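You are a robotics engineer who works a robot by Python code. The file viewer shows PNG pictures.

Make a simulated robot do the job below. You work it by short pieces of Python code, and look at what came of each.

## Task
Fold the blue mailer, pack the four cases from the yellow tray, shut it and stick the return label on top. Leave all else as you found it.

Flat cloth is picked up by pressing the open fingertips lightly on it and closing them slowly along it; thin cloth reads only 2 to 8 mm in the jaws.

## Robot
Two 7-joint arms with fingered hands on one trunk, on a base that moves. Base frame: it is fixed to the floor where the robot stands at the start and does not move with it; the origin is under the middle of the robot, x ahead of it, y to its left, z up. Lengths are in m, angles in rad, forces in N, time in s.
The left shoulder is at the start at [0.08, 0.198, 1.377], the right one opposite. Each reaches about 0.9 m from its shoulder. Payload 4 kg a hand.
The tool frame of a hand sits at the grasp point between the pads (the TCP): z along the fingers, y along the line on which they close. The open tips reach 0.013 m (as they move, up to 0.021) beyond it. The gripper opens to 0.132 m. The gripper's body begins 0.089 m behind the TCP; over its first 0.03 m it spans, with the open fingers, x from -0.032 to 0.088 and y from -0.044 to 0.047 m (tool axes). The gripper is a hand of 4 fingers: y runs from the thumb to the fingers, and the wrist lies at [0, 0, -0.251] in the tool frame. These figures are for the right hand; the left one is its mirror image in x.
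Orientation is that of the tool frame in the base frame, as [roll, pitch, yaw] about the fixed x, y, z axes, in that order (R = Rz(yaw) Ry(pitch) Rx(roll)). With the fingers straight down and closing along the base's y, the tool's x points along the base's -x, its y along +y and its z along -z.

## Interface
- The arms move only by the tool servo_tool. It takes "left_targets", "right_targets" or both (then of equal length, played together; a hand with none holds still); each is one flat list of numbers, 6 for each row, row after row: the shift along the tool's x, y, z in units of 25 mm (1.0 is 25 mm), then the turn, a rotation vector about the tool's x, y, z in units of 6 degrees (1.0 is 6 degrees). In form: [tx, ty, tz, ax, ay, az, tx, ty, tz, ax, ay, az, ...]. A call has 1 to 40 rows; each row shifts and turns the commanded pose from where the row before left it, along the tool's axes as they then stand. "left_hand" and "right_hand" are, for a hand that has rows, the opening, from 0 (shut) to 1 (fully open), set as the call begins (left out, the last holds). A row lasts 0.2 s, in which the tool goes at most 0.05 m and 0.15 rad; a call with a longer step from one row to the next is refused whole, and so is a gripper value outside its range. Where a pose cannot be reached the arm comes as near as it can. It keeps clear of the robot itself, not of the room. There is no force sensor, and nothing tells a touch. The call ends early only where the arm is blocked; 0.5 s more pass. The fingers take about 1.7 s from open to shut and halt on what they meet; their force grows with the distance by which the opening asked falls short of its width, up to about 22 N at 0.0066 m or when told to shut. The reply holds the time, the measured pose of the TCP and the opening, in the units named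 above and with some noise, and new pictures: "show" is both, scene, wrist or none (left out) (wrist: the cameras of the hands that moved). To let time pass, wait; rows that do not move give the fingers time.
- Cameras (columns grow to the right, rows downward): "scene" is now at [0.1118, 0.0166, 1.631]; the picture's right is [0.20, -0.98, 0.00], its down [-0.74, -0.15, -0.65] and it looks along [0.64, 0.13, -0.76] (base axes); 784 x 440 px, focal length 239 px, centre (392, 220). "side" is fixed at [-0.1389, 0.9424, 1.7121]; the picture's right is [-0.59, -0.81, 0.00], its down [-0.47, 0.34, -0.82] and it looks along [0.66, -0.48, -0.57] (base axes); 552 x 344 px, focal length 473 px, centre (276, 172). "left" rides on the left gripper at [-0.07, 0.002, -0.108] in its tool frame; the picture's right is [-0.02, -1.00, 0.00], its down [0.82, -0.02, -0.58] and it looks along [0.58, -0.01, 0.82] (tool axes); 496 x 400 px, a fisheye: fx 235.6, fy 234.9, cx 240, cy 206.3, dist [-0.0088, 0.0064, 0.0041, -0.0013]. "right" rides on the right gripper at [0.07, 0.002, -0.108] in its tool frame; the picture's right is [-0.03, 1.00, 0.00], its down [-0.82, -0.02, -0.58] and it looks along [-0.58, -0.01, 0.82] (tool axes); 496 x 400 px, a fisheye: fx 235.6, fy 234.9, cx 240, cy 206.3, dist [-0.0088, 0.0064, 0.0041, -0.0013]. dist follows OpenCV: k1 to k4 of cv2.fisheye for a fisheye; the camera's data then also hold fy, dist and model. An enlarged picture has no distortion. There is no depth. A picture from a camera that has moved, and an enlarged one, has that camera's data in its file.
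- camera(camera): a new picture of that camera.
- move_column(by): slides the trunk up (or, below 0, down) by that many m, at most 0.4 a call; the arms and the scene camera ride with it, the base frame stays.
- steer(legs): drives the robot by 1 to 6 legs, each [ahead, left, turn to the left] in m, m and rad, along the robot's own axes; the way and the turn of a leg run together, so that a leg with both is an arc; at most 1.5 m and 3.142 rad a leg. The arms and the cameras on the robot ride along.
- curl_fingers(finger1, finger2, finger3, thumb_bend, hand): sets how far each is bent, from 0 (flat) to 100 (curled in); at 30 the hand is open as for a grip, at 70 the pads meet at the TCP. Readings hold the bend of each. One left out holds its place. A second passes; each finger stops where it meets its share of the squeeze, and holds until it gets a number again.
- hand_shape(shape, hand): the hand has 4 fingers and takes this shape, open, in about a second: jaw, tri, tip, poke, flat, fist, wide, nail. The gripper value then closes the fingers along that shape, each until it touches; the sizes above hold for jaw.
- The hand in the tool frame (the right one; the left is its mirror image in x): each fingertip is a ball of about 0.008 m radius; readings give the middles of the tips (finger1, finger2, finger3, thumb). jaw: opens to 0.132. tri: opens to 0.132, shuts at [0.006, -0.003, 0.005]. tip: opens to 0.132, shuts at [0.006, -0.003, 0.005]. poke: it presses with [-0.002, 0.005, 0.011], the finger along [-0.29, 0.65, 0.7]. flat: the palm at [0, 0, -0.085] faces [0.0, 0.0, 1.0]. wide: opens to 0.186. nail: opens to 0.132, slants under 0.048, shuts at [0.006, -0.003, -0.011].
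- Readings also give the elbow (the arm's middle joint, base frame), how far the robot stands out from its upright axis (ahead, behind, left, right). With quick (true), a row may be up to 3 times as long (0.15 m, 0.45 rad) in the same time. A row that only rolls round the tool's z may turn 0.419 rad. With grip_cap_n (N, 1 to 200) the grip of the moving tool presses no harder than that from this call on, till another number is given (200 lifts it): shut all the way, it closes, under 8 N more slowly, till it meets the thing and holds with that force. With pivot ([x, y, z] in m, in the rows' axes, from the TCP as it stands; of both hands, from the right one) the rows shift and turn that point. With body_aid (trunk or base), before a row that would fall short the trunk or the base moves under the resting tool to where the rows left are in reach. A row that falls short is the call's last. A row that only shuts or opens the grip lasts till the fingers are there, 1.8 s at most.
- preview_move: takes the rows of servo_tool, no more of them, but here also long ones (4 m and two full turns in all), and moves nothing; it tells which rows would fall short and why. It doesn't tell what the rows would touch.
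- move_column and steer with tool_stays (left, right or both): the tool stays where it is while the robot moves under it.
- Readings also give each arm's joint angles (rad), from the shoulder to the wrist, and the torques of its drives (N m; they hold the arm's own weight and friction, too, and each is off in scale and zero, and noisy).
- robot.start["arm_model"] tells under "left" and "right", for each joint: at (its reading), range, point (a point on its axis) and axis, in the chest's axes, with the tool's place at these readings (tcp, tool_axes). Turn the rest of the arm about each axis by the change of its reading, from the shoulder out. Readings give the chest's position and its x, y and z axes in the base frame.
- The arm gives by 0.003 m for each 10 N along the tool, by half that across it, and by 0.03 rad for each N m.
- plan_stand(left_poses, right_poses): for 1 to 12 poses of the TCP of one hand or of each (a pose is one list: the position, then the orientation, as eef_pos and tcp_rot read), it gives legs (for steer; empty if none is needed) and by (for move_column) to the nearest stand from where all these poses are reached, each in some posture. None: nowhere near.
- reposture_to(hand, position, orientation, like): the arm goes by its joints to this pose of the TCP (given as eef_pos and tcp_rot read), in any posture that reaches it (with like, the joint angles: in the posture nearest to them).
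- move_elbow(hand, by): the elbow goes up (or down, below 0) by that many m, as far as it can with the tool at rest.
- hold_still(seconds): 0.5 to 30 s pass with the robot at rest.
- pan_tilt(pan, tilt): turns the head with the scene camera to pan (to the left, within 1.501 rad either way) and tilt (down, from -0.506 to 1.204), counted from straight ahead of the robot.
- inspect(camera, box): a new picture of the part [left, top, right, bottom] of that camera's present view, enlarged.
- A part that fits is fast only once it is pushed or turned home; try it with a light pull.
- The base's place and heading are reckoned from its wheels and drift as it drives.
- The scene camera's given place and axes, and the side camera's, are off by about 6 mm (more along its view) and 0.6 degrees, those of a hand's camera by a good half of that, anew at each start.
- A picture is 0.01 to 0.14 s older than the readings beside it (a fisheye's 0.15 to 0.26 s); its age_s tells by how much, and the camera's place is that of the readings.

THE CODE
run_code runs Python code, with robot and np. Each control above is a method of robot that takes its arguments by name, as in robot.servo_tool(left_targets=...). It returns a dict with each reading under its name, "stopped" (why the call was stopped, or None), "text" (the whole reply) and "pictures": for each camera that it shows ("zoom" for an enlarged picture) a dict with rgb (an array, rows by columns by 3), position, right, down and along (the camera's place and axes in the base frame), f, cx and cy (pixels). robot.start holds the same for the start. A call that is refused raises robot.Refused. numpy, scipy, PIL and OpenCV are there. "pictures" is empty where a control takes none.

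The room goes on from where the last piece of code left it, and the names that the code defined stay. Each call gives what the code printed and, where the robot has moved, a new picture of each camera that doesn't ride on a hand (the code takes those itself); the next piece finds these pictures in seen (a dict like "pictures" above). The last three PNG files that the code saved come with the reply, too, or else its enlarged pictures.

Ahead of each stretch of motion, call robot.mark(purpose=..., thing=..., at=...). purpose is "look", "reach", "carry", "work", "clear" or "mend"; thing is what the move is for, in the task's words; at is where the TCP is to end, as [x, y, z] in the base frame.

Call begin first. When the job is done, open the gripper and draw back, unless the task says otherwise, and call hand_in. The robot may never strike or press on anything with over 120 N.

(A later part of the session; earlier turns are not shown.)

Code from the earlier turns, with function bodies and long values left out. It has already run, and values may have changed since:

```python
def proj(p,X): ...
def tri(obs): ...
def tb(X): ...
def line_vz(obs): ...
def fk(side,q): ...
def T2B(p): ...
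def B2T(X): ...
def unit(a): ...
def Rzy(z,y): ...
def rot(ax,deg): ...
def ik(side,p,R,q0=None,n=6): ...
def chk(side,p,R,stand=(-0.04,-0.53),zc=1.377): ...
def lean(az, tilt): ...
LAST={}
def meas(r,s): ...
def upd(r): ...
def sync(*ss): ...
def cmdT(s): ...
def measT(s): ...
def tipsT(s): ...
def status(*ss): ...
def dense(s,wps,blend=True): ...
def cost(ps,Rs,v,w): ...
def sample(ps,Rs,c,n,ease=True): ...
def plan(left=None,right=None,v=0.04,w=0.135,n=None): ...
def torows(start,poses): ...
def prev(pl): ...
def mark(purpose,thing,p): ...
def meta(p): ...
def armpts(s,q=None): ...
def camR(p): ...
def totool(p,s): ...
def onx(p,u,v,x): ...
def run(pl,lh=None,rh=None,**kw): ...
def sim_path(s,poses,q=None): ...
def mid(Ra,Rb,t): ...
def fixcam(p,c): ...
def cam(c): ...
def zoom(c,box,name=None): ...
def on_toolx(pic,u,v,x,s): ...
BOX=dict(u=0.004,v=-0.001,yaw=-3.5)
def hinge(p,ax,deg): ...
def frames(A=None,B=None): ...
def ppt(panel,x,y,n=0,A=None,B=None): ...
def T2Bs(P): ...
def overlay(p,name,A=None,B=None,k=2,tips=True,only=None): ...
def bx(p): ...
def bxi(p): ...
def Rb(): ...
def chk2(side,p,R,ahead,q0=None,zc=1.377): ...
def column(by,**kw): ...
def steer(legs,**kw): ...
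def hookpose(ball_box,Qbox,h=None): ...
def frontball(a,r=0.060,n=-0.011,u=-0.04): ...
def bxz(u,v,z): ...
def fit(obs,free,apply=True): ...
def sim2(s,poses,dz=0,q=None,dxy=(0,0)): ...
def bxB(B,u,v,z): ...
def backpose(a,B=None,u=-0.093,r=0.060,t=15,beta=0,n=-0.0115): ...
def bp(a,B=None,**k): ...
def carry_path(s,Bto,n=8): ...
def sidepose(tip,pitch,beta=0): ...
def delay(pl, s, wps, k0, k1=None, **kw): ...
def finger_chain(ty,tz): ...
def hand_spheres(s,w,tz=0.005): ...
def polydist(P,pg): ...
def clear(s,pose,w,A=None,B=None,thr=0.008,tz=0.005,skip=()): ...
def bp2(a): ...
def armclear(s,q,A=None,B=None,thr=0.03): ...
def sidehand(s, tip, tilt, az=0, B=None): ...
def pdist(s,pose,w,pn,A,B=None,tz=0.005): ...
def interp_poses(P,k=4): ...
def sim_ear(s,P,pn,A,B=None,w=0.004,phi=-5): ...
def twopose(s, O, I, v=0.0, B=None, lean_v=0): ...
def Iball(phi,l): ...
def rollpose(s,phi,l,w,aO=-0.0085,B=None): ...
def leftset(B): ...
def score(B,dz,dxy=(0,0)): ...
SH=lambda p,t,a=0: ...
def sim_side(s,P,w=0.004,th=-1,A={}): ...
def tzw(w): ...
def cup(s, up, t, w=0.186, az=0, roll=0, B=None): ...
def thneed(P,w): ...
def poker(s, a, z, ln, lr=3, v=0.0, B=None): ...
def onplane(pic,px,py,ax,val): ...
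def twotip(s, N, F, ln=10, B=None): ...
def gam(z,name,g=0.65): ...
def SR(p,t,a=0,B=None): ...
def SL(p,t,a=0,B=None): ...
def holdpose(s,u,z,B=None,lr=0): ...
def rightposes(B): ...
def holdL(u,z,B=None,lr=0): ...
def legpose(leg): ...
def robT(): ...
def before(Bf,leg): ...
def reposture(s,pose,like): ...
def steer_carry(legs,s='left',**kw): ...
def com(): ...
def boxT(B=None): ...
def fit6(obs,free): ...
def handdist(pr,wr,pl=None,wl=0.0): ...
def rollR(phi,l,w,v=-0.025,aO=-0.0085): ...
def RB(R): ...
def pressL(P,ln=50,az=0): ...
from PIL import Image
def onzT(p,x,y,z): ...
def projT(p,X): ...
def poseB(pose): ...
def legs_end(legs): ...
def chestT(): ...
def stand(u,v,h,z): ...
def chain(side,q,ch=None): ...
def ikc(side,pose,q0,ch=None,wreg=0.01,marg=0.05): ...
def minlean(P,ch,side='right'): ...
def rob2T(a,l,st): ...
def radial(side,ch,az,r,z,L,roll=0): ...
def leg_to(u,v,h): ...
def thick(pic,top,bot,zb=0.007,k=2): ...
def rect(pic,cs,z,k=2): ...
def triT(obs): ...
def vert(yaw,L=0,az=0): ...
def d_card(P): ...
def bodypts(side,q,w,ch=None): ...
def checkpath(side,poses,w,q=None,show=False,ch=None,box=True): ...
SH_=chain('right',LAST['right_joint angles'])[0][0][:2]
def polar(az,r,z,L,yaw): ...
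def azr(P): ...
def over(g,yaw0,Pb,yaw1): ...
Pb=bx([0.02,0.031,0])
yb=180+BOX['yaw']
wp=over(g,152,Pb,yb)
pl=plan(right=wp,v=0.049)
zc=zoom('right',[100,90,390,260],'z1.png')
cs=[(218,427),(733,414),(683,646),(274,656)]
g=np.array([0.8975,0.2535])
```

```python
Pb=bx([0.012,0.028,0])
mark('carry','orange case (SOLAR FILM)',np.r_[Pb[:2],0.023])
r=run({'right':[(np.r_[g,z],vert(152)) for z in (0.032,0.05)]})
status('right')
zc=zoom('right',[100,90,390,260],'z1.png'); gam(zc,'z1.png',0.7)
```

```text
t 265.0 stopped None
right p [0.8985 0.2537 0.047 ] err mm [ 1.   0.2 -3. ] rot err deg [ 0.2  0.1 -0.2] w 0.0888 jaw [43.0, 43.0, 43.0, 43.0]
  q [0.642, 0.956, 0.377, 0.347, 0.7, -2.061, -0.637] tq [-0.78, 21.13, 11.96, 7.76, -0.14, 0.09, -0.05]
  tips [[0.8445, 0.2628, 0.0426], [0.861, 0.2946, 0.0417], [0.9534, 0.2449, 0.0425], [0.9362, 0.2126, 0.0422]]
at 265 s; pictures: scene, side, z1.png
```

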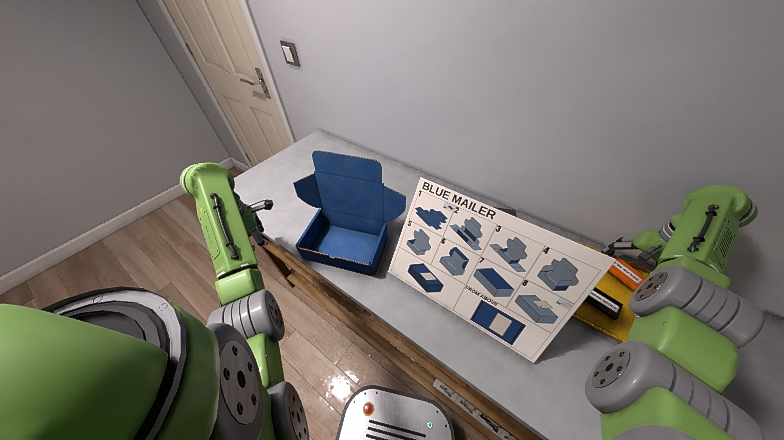

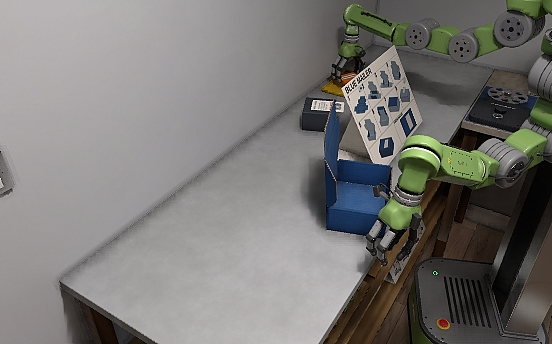

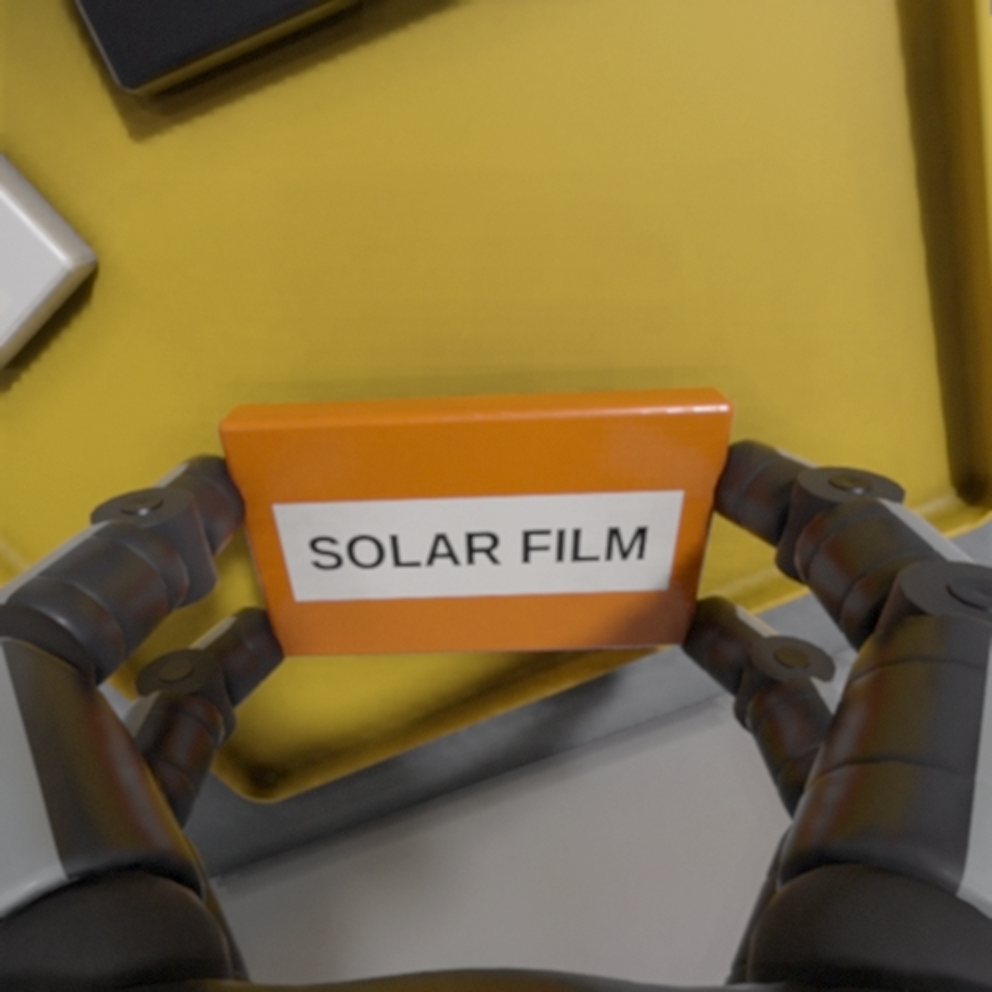

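```python
Pb=bx([0.012,0.034,0]); Rpl=vert(yb,4,yb-90)
wp=over(g,152,Pb,yb)[1:-1]+[(np.r_[bx([0.012,0.02,0])[:2],0.125],Rpl)]
pl=plan(right=wp,v=0.049)
t=prev(pl); print(t[:30],len(pl['right']))
print(clear('right',(np.r_[Pb[:2],0.023],Rpl),0.108,thr=0.015),clear('right',(np.r_[Pb[:2],0.05],Rpl),0.108,thr=0.015))
if t.startswith('every'):
    r=run(pl); status('right')
    pr=cam('right'); overlay(pr,'o3.png',k=2)
```

```text
every row is in reach
right fi 25
{'table': ('cam-tip', 4), 'base': ('cam-tip', 1), 'lid': ('block', 12)} {'lid': ('block', 15)}
t 270.8 stopped None
right p [ 0.1731 -0.0894  0.1227] err mm [-1.8 -1.1 -2.3] rot err deg [ 0.1  0.1 -0.1] w 0.0883 jaw [43.0, 43.0, 43.0, 43.0]
  q [-0.78, 0.958, 0.597, 0.25, 0.712, -2.182, 0.033] tq [-0.4, 21.0, 12.39, 8.32, -0.11, 0.01, -0.01]
  tips [[0.1292, -0.122, 0.117], [0.1175, -0.0881, 0.1185], [0.2173, -0.0554, 0.1196], [0.2288, -0.0901, 0.1168]]
at 271 s; pictures: scene, side, o3.png
```

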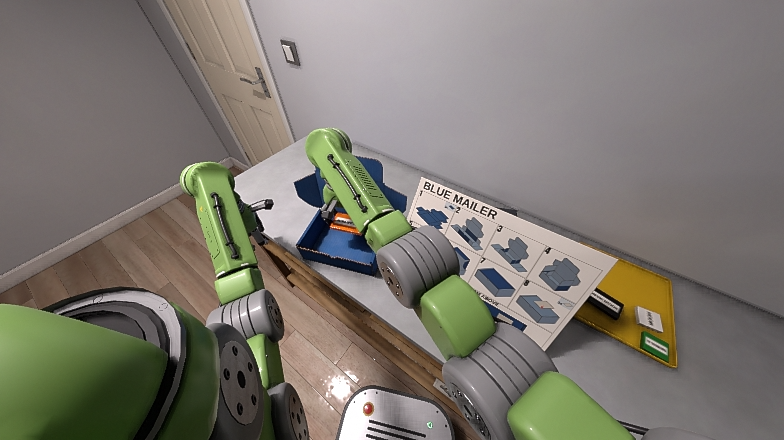

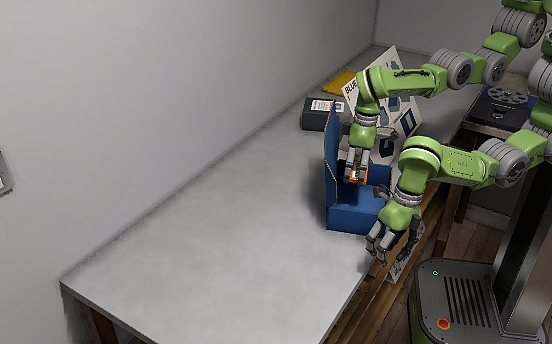

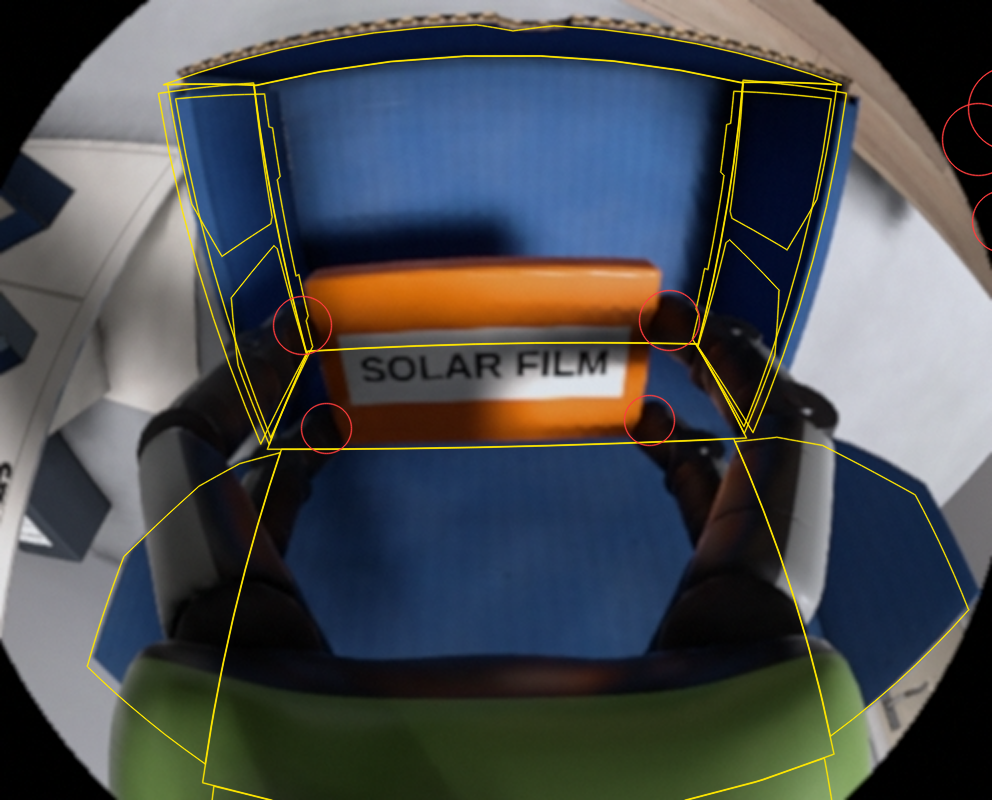

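```python
d=Rb()@np.array([-0.004,-0.002,0]); BOX['u']+=d[0]; BOX['v']+=d[1]
Pb=bx([0.012,0.034,0])
pl={'right':[(np.r_[bx([0.012,v_,0])[:2],z],Rpl) for v_,z in ((0.027,0.09),(0.033,0.058),(0.034,0.036),(0.034,0.0255))]}
r=run(pl); status('right')
pr=cam('right'); overlay(pr,'o3.png',k=2)
zt4=zoom('scene',[580,275,690,375],'z2.png'); gam(zt4,'z2.png',0.6)
```

```text
t 272.0 stopped None
right p [ 0.1652 -0.0771  0.0233] err mm [-2.1  1.  -2.2] rot err deg [0.  0.1 0. ] w 0.0883 jaw [43.0, 43.0, 43.0, 43.0]
  q [-0.768, 1.047, 0.218, 0.333, 0.548, -1.878, -0.134] tq [-0.57, 21.22, 12.28, 7.53, -0.03, 0.19, 0.02]
  tips [[0.1214, -0.1098, 0.0176], [0.1096, -0.0759, 0.0192], [0.2094, -0.0431, 0.0201], [0.2209, -0.0777, 0.0173]]
at 272 s; pictures: scene, side, o3.png, z2.png
```

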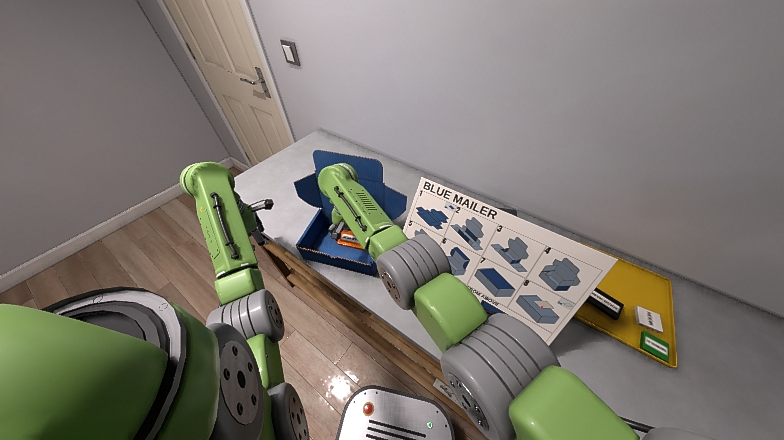

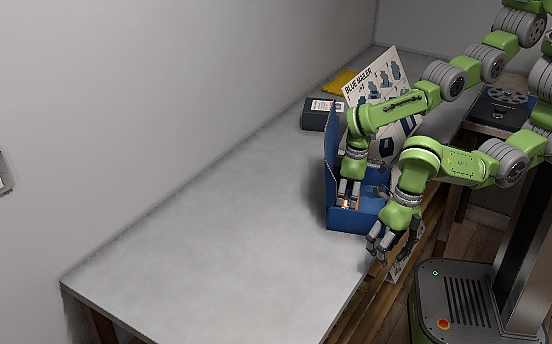

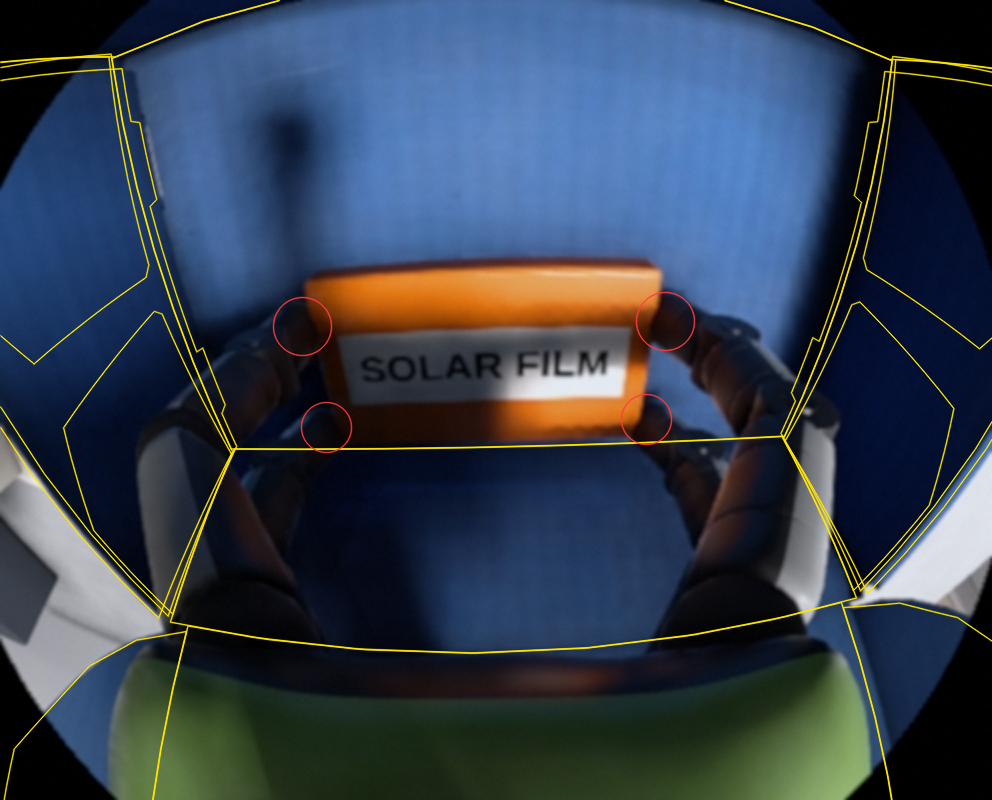

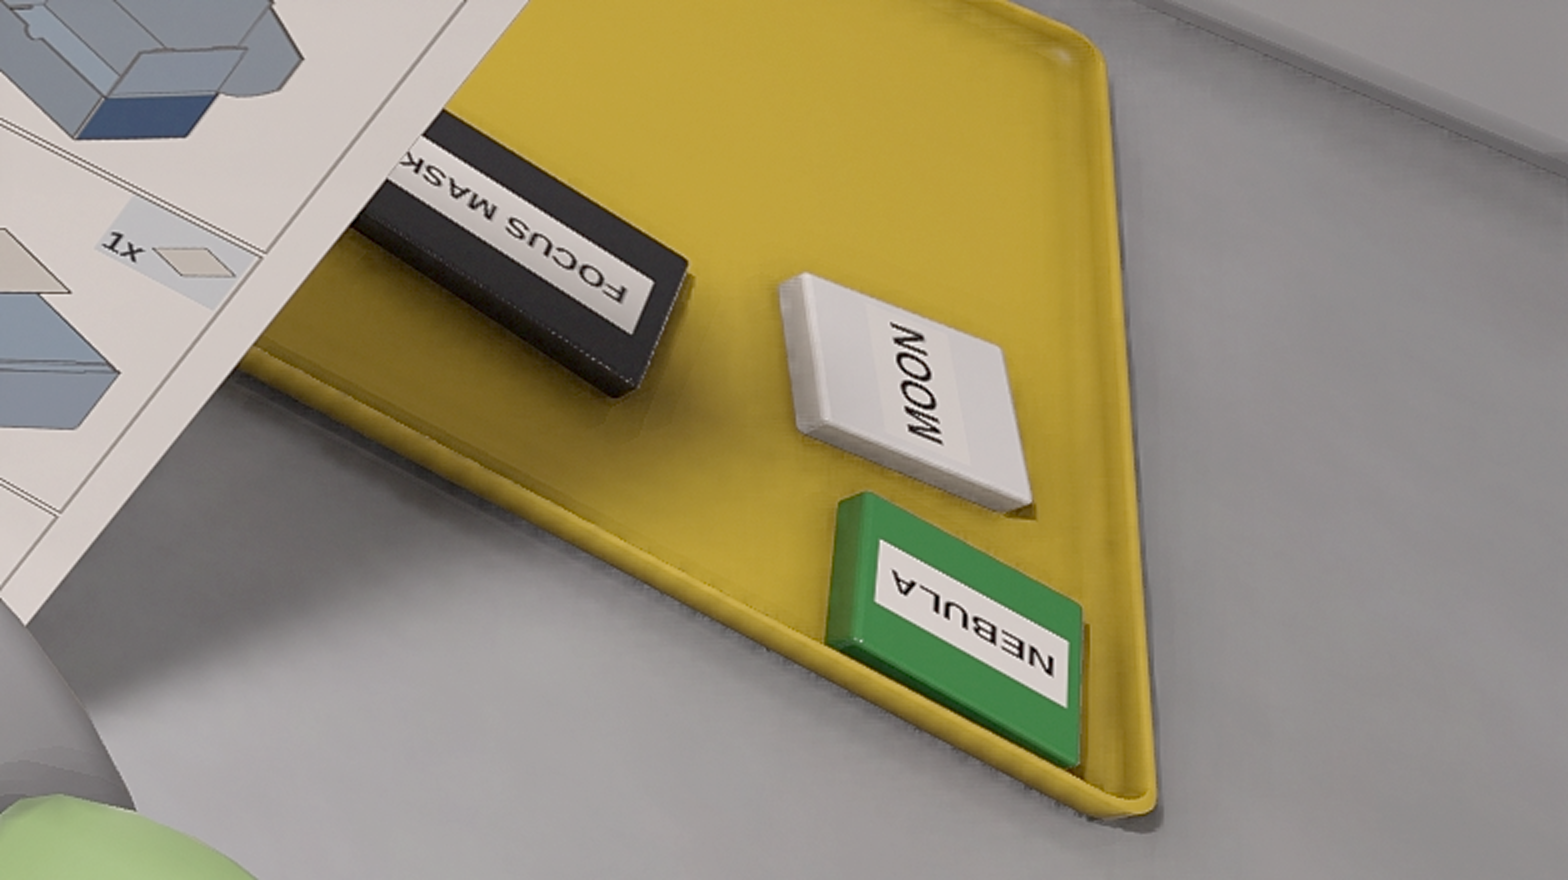

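```python
G_=[(862,491),(1083,604),(1078,766),(858,643)]; W_=[(803,272),(1002,349),(1032,503),(822,419)]
print('thick',thick(zt4,(862,491),(838,500),0.0085),thick(zt4,(803,272),(779,283),0.0085),thick(zt4,(822,419),(798,429),0.0085),thick(zt4,(638,385),(618,398),0.0085))
print('green',rect(zt4,G_,0.021),[np.round(onzT(zt4,x/2,y/2,0.021),4) for x,y in G_]); print('white',rect(zt4,W_,0.021))
print('rim inner top',[np.round(onzT(zt4,x/2,y/2,0.019),4) for x,y in [(1130,560),(1144,790),(1100,790),(830,640)]])
print('rim h',thick(zt4,(1155,803),(1118,818),0.005))
gb=np.array([0.864,0.136])
def back(Pb,g,yaw):
    return over(g,yaw,Pb,yb)[1:-1][::-1]+[(np.r_[g,0.08],vert(yaw))]
pz=cmdT('right')
wp=[(np.r_[bx([0.012,0.031,0])[:2],0.07],Rpl),(np.r_[bx([0.012,0.018,0])[:2],0.125],Rpl)]+back(Pb,gb,167)
pl=plan(right=wp,v=0.049)
print(prev(pl)[:30],len(pl['right']))
q=checkpath('right',pl['right']+[(np.r_[gb,0.022],vert(167))],0.105)
```

```text
thick 0.0085 0.009500000000000001 0.009000000000000001 0.009500000000000001
green {'c': array([0.9831, 0.0786]), 'l1': np.float64(0.0492), 'a1': np.float64(176.9), 'l2': np.float64(0.049), 'a2': np.float64(86.6)} [array([0.9593, 0.104 , 0.021 ]), array([1.0097, 0.1021, 0.021 ]), array([1.0056, 0.0525, 0.021 ]), array([0.9577, 0.0558, 0.021 ])]
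white {'c': array([0.9725, 0.1487]), 'l1': np.float64(0.0498), 'a1': np.float64(6.0), 'l2': np.float64(0.049), 'a2': np.float64(95.4)}
rim inner top [array([1.0231, 0.1251, 0.019 ]), array([1.0212, 0.0566, 0.019 ]), array([1.0115, 0.0502, 0.019 ]), array([0.9526, 0.0539, 0.019 ])]
rim h 0.0125
every row is in reach
right fi 27
[ 0.168 -0.08   0.052]  0 card 92 knuckle table 73 knuckle {}
[ 0.17  -0.087  0.099]  0 card 97 tip table 120 knuckle {}
[ 0.183 -0.101  0.141]  0 card 97 tip table 160 knuckle {}
[ 0.207 -0.119  0.178]  0 card 90 tip table 190 knuckle {}
[ 0.232 -0.137  0.215]  0 card 98 tip table 217 l2 {}
[ 0.254 -0.117  0.248]  0 card 87 tip table 216 l2 {}
[ 0.276 -0.09   0.281]  0 card 75 tip table 217 l2 {}
[ 0.299 -0.061  0.311]  0 card 65 tip table 218 l2 {}
[ 0.324 -0.023  0.323]  0 card 42 tip table 207 l2 {}
[0.35  0.016 0.334]  0 card 38 tip table 195 l2 {}
[0.376 0.054 0.345]  0 card 40 tip table 200 l2 {}
[0.412 0.085 0.345]  0 card 53 tip table 178 l1 {}
[0.449 0.116 0.345]  0 card 75 tip table 181 l1 {}
[0.485 0.148 0.345]  0 card 100 tip table 185 l1 {}
[0.525 0.172 0.344]  0 card 114 l3 table 188 l1 {}
[0.57  0.188 0.341]  0 card 108 l3 table 187 l1 {}
[0.615 0.204 0.339]  0 card 101 l3 table 188 l1 {}
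[0.66  0.219 0.336]  0 card 94 l3 table 191 l1 {}
[0.705 0.226 0.325]  0 card 85 l3 table 191 l1 {}
[0.751 0.229 0.31 ]  0 card 76 l3 table 190 l1 {}
[0.796 0.232 0.295]  0 card 68 l3 table 192 l1 {}
[0.831 0.228 0.27 ]  0 card 60 l3 table 190 l1 {}
[0.846 0.211 0.228]  0 card 48 l3 table 184 l1 {}
[0.861 0.195 0.186]  0 card 42 l3 table 180 l1 {}
[0.866 0.173 0.144]  0 card 40 fore table 164 knuckle {}
[0.865 0.149 0.103]  0 card 36 fore table 125 knuckle {}
[0.864 0.136 0.08 ]  0 card 33 fore table 103 knuckle {}
[0.864 0.136 0.022]  0 card 24 fore table 45 knuckle {'table': ('cam+tip', 4)}
at 272 s; pictures: scene, side
```

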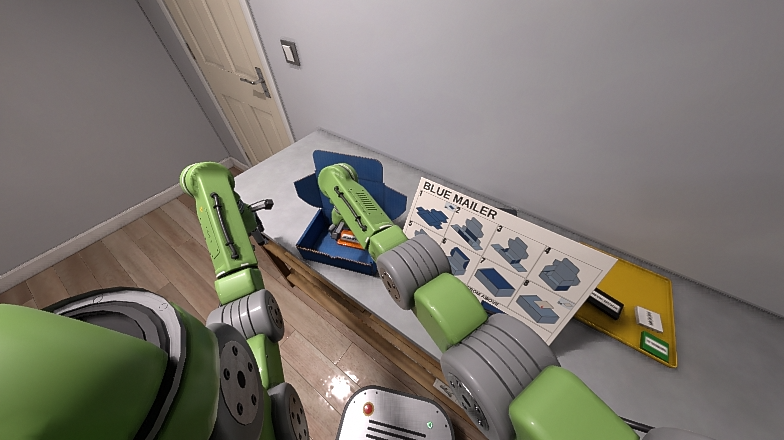

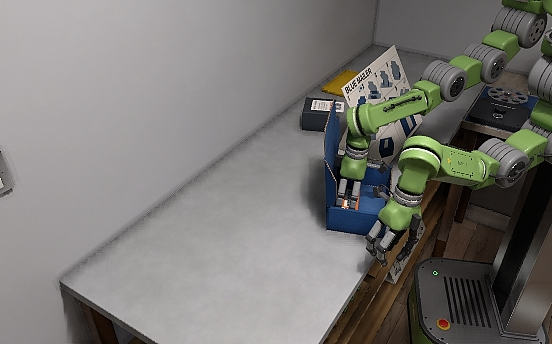

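```python
mark('clear','orange case (SOLAR FILM)',wp[1][0])
lo=(pz[0]-[0,0,0.0012],pz[1])
r=run({'right':[lo,lo]},rh=0.79)
print(LAST['right_grip_width'])
mark('reach','black case (FOCUS MASK)',np.r_[gb,0.022])
r=run(plan(right=wp,v=0.049)); status('right')
x,y=projT(cam('right'),np.r_[gb,0.02])
zc=zoom('right',[x-90,max(0,y-80),x+90,y+80],'z1.png'); gam(zc,'z1.png',0.55)
zs=zoom('scene',[285,180,425,290],'z3.png'); overlay(zs,'o3.png',k=1)
pr=cam('right'); Image.fromarray(pr['rgb']).save('r.png')
```

```text
0.1046
t 280.1 stopped None
right p [0.8659 0.1365 0.0797] err mm [ 1.9  0.5 -0.3] rot err deg [-0.1 -0.2  0.1] w 0.1043 jaw [38.0, 39.0, 38.0, 38.0]
  q [0.634, 0.173, 1.227, 0.571, 1.049, -2.585, -0.538] tq [-0.59, 15.17, 11.96, 8.07, -0.06, -0.02, 0.0]
  tips [[0.8035, 0.1324, 0.0739], [0.8113, 0.1677, 0.0745], [0.9277, 0.1405, 0.0753], [0.9204, 0.1053, 0.0746]]
at 280 s; pictures: scene, side, z3.png, o3.png, r.png
```

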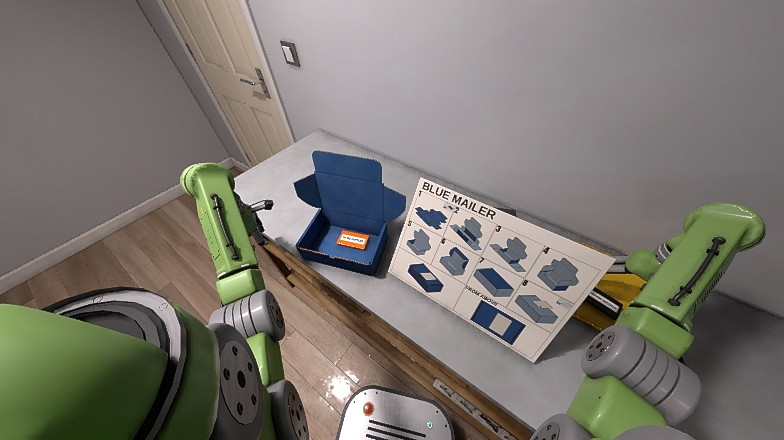

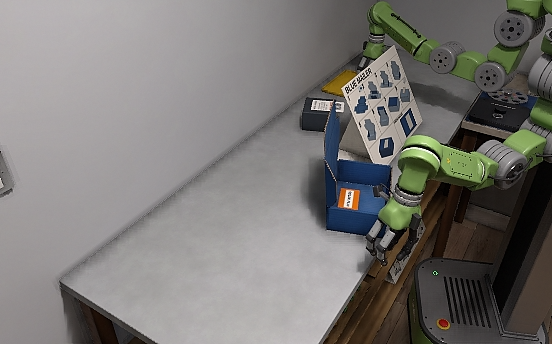

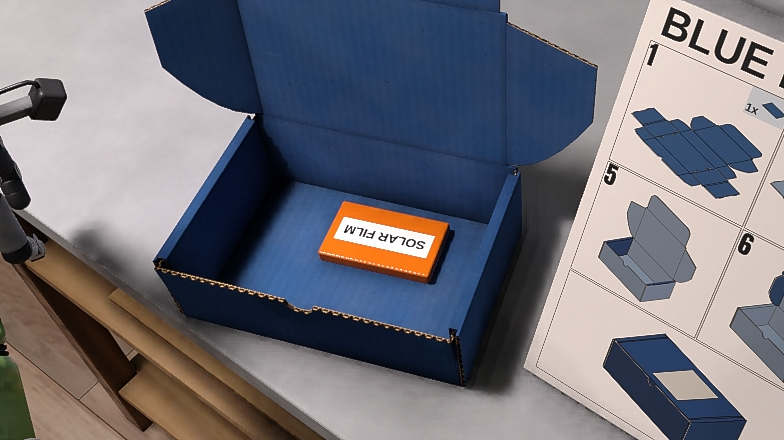

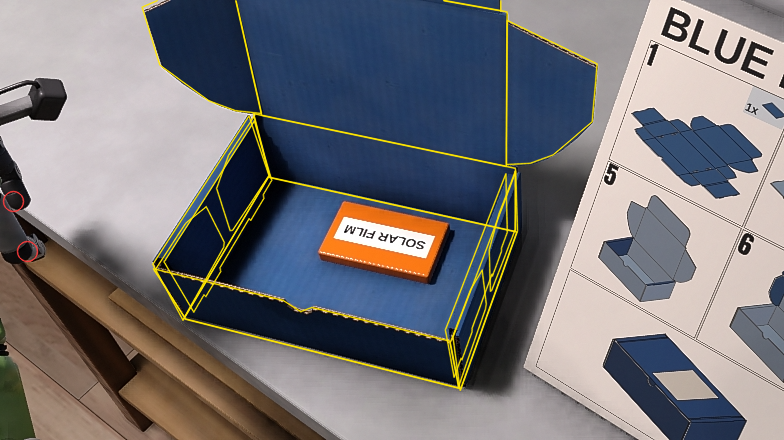

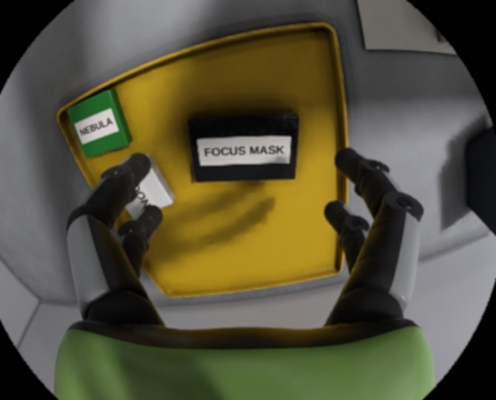

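```python
gam(zc,'z1.png',0.5)
zg=zoom('right',[45,70,155,180],'z2.png'); gam(zg,'z2.png',0.55)
oc=rect(zs,[(343,201),(450,222),(427,276),(319,253)],0.02,k=1); print(oc,bxi(np.r_[oc['c'],0.02]))
```

```text
{'c': array([ 0.1697, -0.0792]), 'l1': np.float64(0.0936), 'a1': np.float64(19.8), 'l2': np.float64(0.0556), 'a2': np.float64(109.4)} [0.0139 0.0322 0.012 ]
at 280 s; pictures: z1.png, z2.png
```

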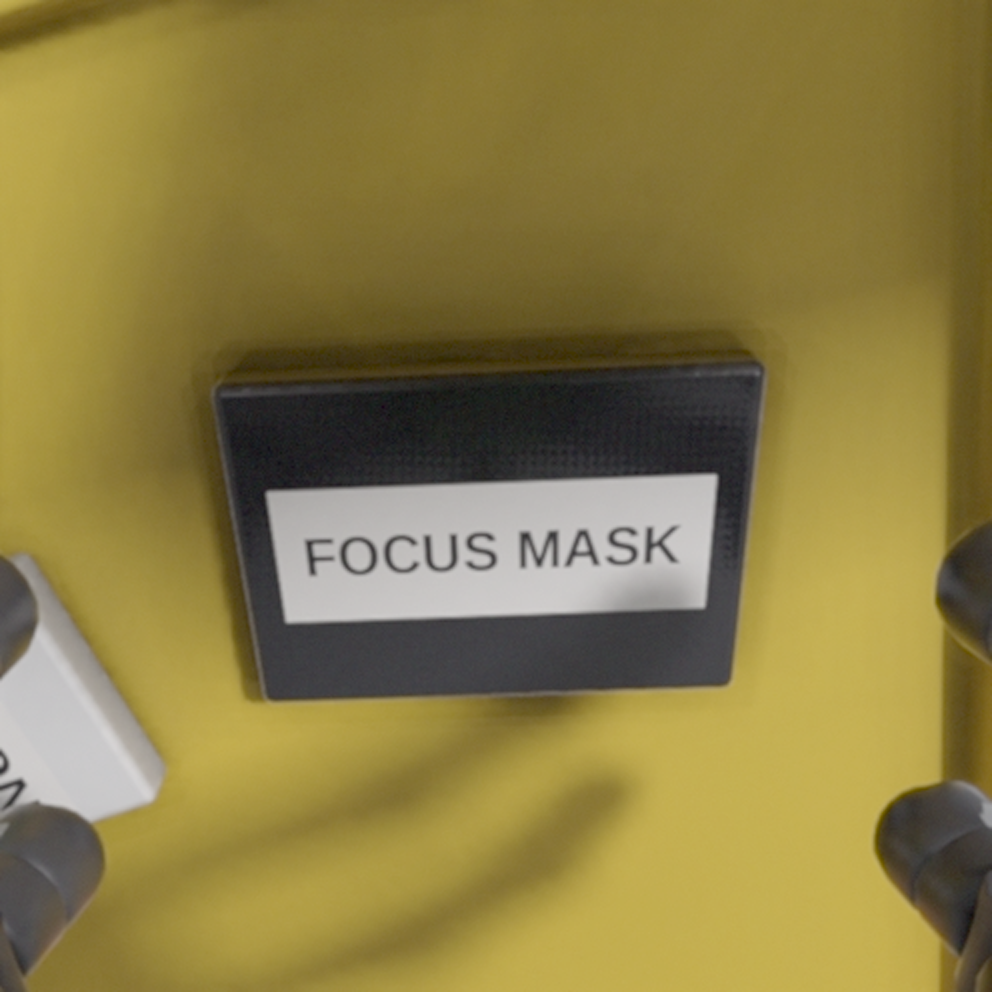

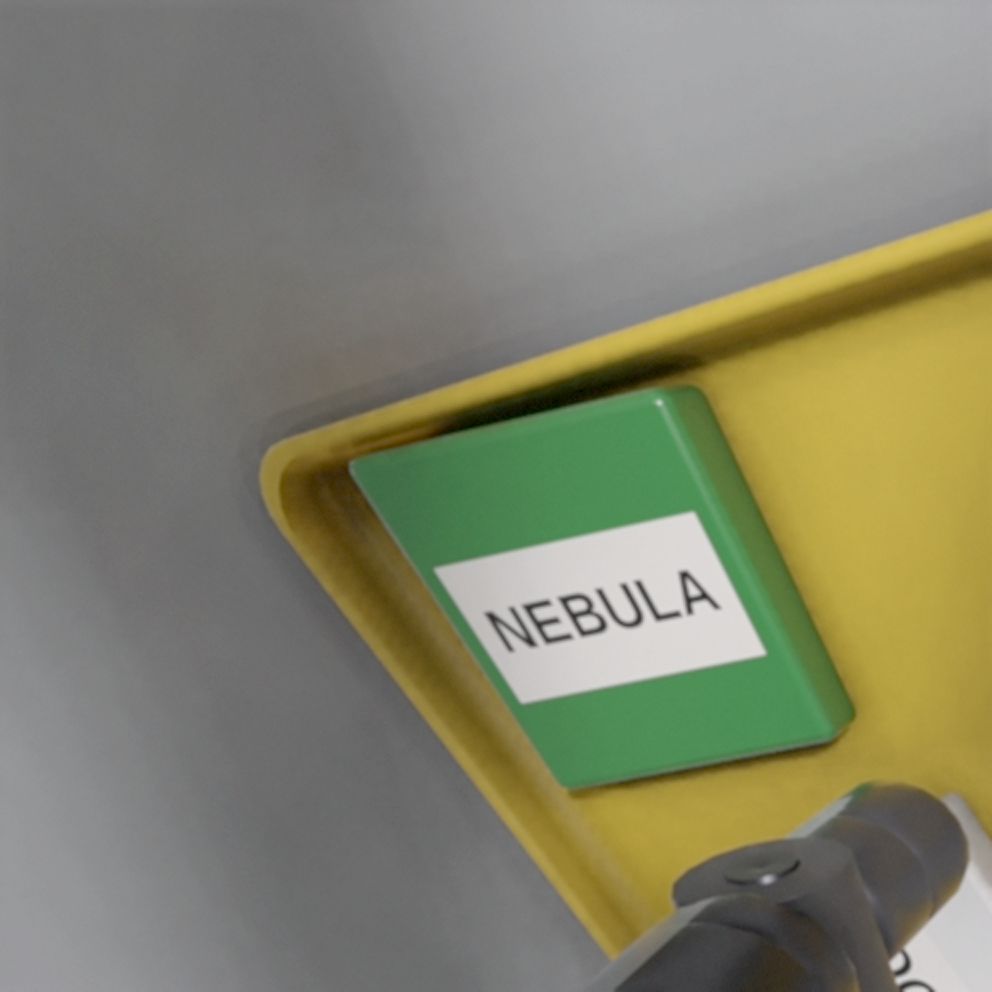

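```python
cs=[(214,392),(766,368),(730,685),(266,700)]
rc=rect(zc,cs,0.02); print(rc)
gg=[(349,464),(660,392),(833,738),(566,790)]
for z in (0.02,0.022): print('green',rect(zg,gg,z),[np.round(onzT(zg,x/2,y/2,z),4) for x,y in gg])
print('thick',thick(zg,(833,738),(857,716),0.0085))
print('rim in',[np.round(onzT(zg,x/2,y/2,0.019),4) for x,y in [(284,500),(420,690),(600,930),(330,445),(600,365)]])
xdir=vert(167)[:2,0]
p,R=measT('right'); off=p[:2]-cmdT('right')[0][:2]
g=rc['c']+0.003*xdir-off*0.7; yw=rc['a1']; print(g,yw)
pl={'right':[(np.r_[g,z],vert(yw)) for z in (0.056,0.036,0.026,0.0222)]}
r=run(pl); status('right')
```

```text
{'c': array([0.8636, 0.1356]), 'l1': np.float64(0.0836), 'a1': np.float64(167.8), 'l2': np.float64(0.0538), 'a2': np.float64(77.7)}
green {'c': array([0.9764, 0.0773]), 'l1': np.float64(0.0483), 'a1': np.float64(176.0), 'l2': np.float64(0.049), 'a2': np.float64(86.2)} [array([0.9989, 0.0511, 0.02  ]), array([0.9507, 0.0546, 0.02  ]), array([0.9539, 0.1033, 0.02  ]), array([1.0021, 0.1001, 0.02  ])]
green {'c': array([0.9749, 0.0772]), 'l1': np.float64(0.0478), 'a1': np.float64(176.0), 'l2': np.float64(0.0484), 'a2': np.float64(86.2)} [array([0.9971, 0.0513, 0.022 ]), array([0.9495, 0.0547, 0.022 ]), array([0.9527, 0.1029, 0.022 ]), array([1.0003, 0.0997, 0.022 ])]
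thick 0.009999999999999998
rim in [array([1.0126, 0.0525, 0.019 ]), array([1.0142, 0.0802, 0.019 ]), array([1.0153, 0.1248, 0.019 ]), array([1.0004, 0.0484, 0.019 ]), array([0.9572, 0.0497, 0.019 ])]
[0.8616 0.1324] 167.8
t 281.1 stopped None
right p [0.8636 0.133  0.0235] err mm [2.  0.7 1.3] rot err deg [0.2 0.1 0. ] w 0.1043 jaw [38.0, 38.0, 38.0, 38.0]
  q [0.634, 0.12, 1.079, 0.696, 0.932, -2.424, -0.675] tq [-1.05, 13.39, 10.36, 7.14, -0.07, 0.12, -0.04]
  tips [[0.8013, 0.1282, 0.0179], [0.8086, 0.1635, 0.0187], [0.9254, 0.1379, 0.0189], [0.9185, 0.1026, 0.018]]
at 281 s; pictures: scene, side
```

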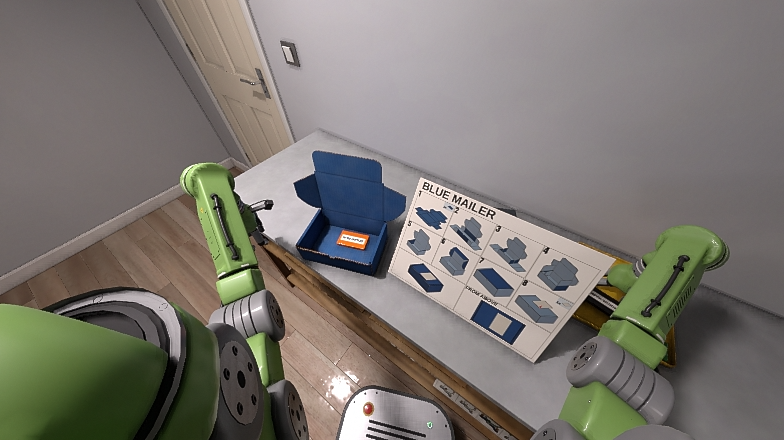

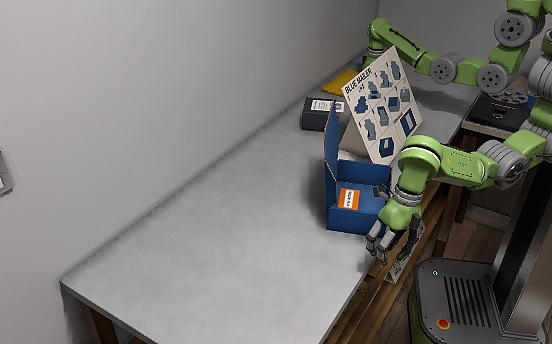

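```python
r=run({'right':[(np.r_[g,0.0232],vert(yw))]*5},rh=0.0,grip_cap_n=12)
status('right')
zc=zoom('right',[100,90,390,260],'z1.png'); gam(zc,'z1.png',0.6)
```

```text
t 282.6 stopped None
right p [0.8626 0.1312 0.0232] err mm [ 1.  -1.2  0. ] rot err deg [0.3 0.1 0. ] w 0.0824 jaw [45.0, 45.0, 45.0, 45.0]
  q [0.635, 0.122, 1.08, 0.695, 0.932, -2.424, -0.674] tq [-0.61, 13.65, 10.34, 7.02, -0.09, 0.11, -0.04]
  tips [[0.8107, 0.1236, 0.0174], [0.8189, 0.1591, 0.0182], [0.9141, 0.1385, 0.0181], [0.9073, 0.1033, 0.0174]]
at 283 s; pictures: scene, side, z1.png
```

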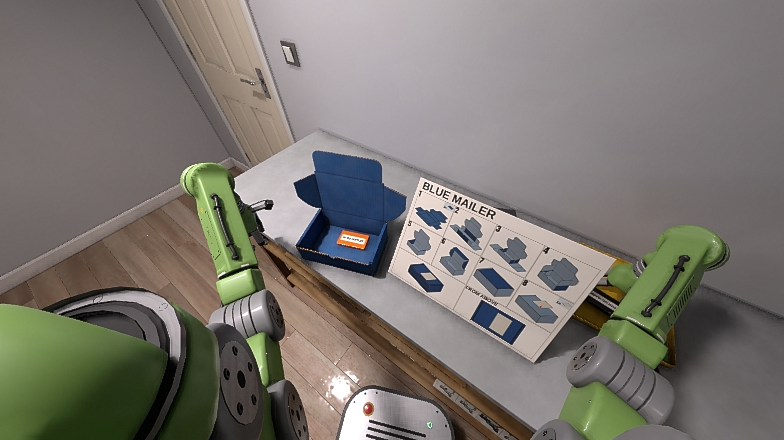

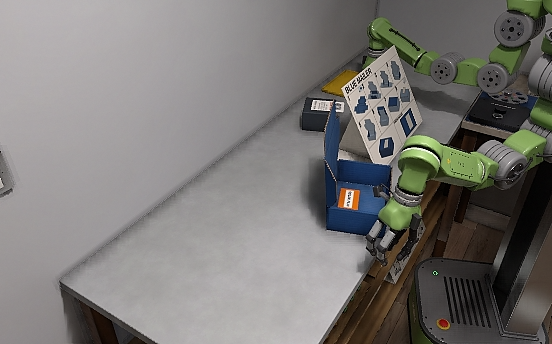

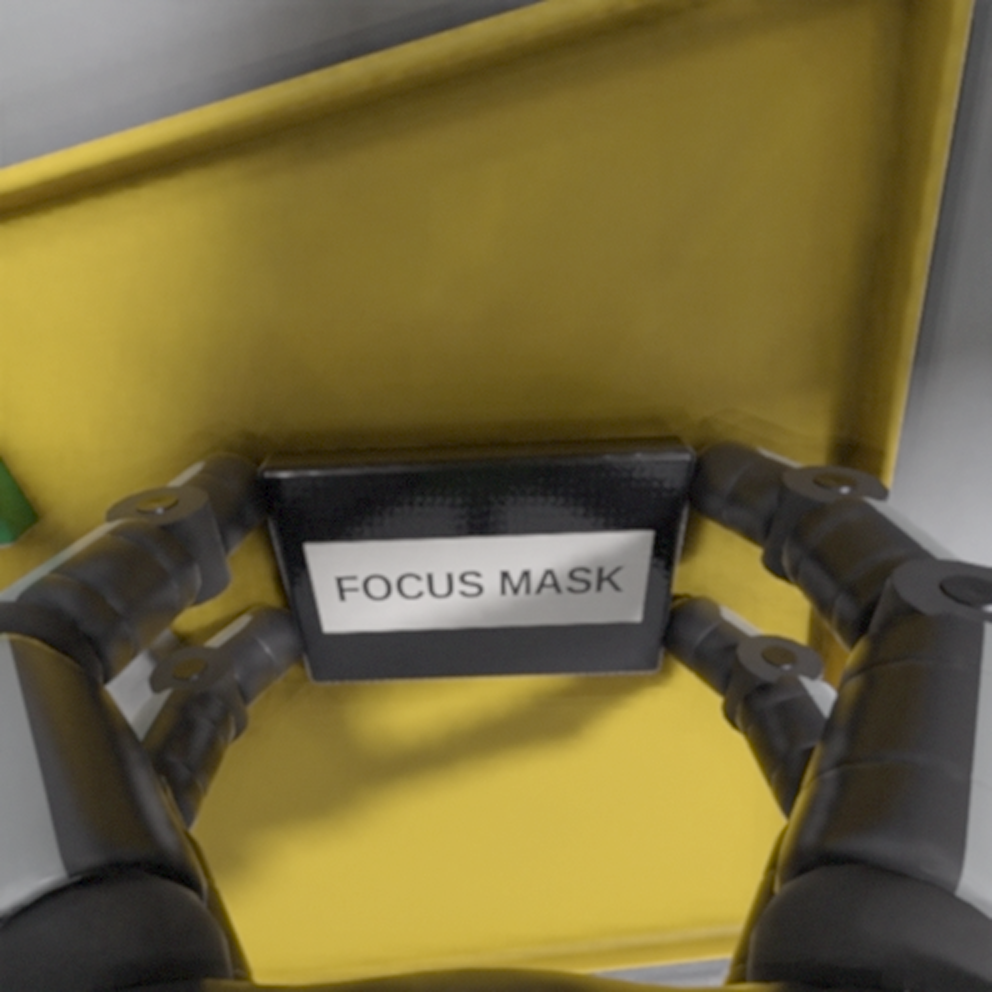

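```python
Pb=bx([0.012,-0.032,0]); Rq=vert(yb)
mark('carry','black case (FOCUS MASK)',np.r_[Pb[:2],0.023])
wp=[(np.r_[g,0.035],vert(yw))]+over(g,yw,Pb,yb)[:-1]+[(np.r_[Pb[:2],0.125],Rq)]
pl=plan(right=wp,v=0.049)
pl['right']=[(np.r_[g,0.03],vert(yw))]+pl['right']
t=prev(pl); print(t[:30],len(pl['right']))
for z in (0.09,0.05,0.023): print(clear('right',(np.r_[Pb[:2],z],Rq),0.1,thr=0.015))
if t.startswith('every'):
    r=run(pl); status('right')
    pr=cam('right'); overlay(pr,'o3.png',k=2)
```

```text
every row is in reach
right fi 27
{}
{}
{'table': ('cam+tip', 5), 'base': ('cam+tip', 2)}
t 289.2 stopped None
right p [ 0.1876 -0.1388  0.1242] err mm [-0.5  1.9 -0.8] rot err deg [0.1 0.3 0. ] w 0.0789 jaw [47.0, 46.0, 46.0, 46.0]
  q [-0.826, 0.801, 0.845, 0.18, 0.834, -2.29, 0.157] tq [-0.57, 20.66, 11.56, 7.89, -0.05, 0.08, 0.0]
  tips [[0.1482, -0.1705, 0.1188], [0.1373, -0.1364, 0.1189], [0.2279, -0.1063, 0.1191], [0.2397, -0.1401, 0.1193]]
at 289 s; pictures: scene, side, o3.png
```

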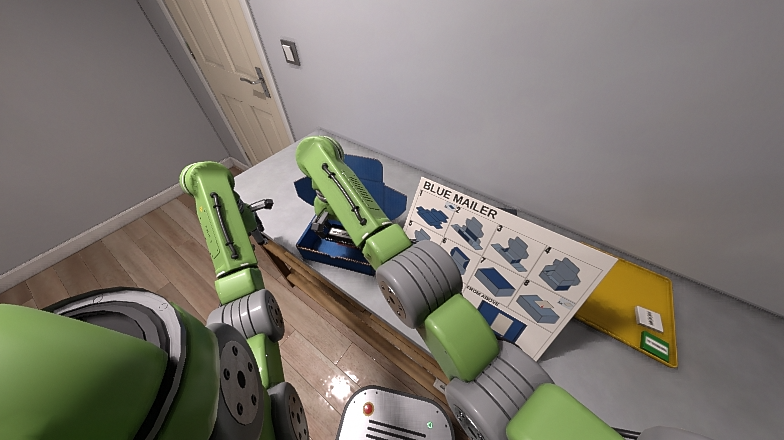

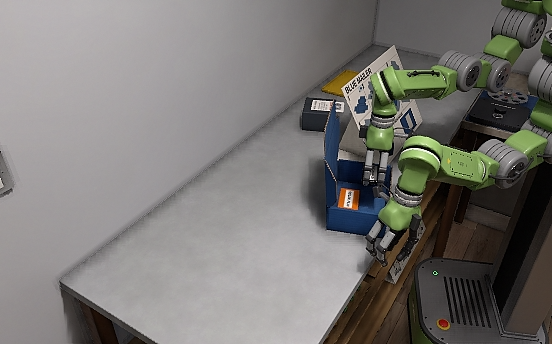

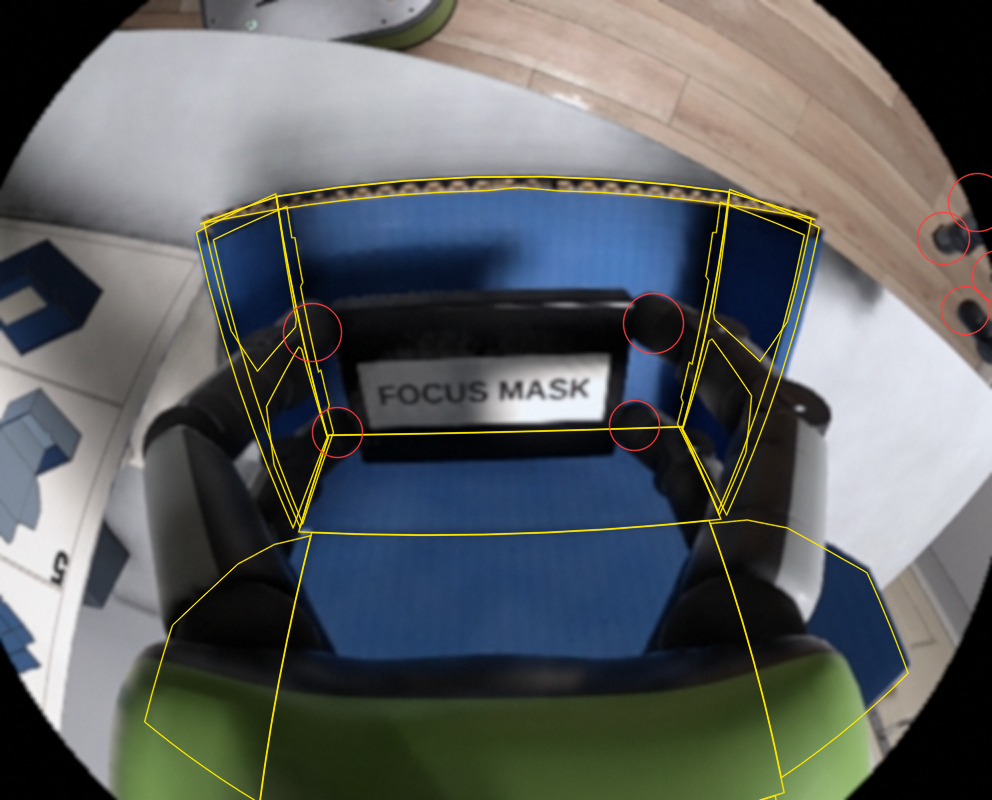

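```python
Pb=bx([0.012,-0.035,0])
pl={'right':[(np.r_[Pb[:2],z],Rq) for z in (0.09,0.058,0.036,0.026,0.0222)]}
r=run(pl); status('right')
gw=np.array([0.9645,0.147]); yw=186
wp=[(np.r_[Pb[:2],0.07],Rq),(np.r_[Pb[:2],0.125],Rq)]+back(Pb,gw,yw)
pl=plan(right=wp,v=0.049)
t=prev(pl); print(t[:30],len(pl['right']))
q=checkpath('right',pl['right'][-9:]+[(np.r_[gw,0.022],vert(yw))],0.1,show=True,box=False)
pr=cam('right'); Image.fromarray(pr['rgb']).save('r.png')
```

```text
t 290.5 stopped None
right p [ 0.1892 -0.1421  0.0235] err mm [0.2 1.5 1.3] rot err deg [0.1 0.1 0.2] w 0.0786 jaw [47.0, 46.0, 46.0, 46.0]
  q [-0.829, 0.719, 0.651, 0.318, 0.705, -2.077, 0.03] tq [-0.02, 17.77, 9.74, 6.91, -0.23, 0.21, -0.02]
  tips [[0.1516, -0.1739, 0.0188], [0.1389, -0.1399, 0.018], [0.2294, -0.1095, 0.0186], [0.2413, -0.1433, 0.0188]]
every row is in reach
right fi 28
[0.758 0.229 0.308] [ 0.42  0.56  1.27  0.57  1.09 -2.62 -0.65] 0 card 75 l3 table 187 l1 
[0.803 0.232 0.293] [ 0.49  0.58  1.21  0.59  1.08 -2.61 -0.73] 0 card 67 l3 table 189 l1 
[0.843 0.227 0.272] [ 0.57  0.57  1.17  0.6   1.08 -2.61 -0.79] 0 card 63 l3 table 188 l1 
[0.878 0.213 0.243] [ 0.63  0.53  1.15  0.61  1.1  -2.62 -0.84] 0 card 64 l3 table 185 l1 
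[0.913 0.2   0.214] [ 0.7   0.51  1.11  0.62  1.1  -2.63 -0.9 ] 0 card 71 l3 table 183 l1 
[0.949 0.186 0.186] [ 0.76  0.51  1.04  0.63  1.09 -2.62 -0.97] 0 card 83 l3 table 183 l1 
[0.967 0.171 0.149] [ 0.8   0.5   0.98  0.63  1.07 -2.6  -1.02] 0 card 90 l3 table 166 knuckle 
[0.965 0.156 0.105] [ 0.81  0.47  0.93  0.62  1.06 -2.59 -1.03] 0 card 87 l3 table 125 knuckle 
[0.964 0.147 0.08 ] [ 0.81  0.46  0.89  0.62  1.05 -2.58 -1.05] 0 card 85 l3 table 103 knuckle 
[0.964 0.147 0.022] [ 0.81  0.44  0.73  0.7   0.91 -2.4  -1.19] 0 card 76 l3 table 45 knuckle
at 291 s; pictures: scene, side, r.png
```

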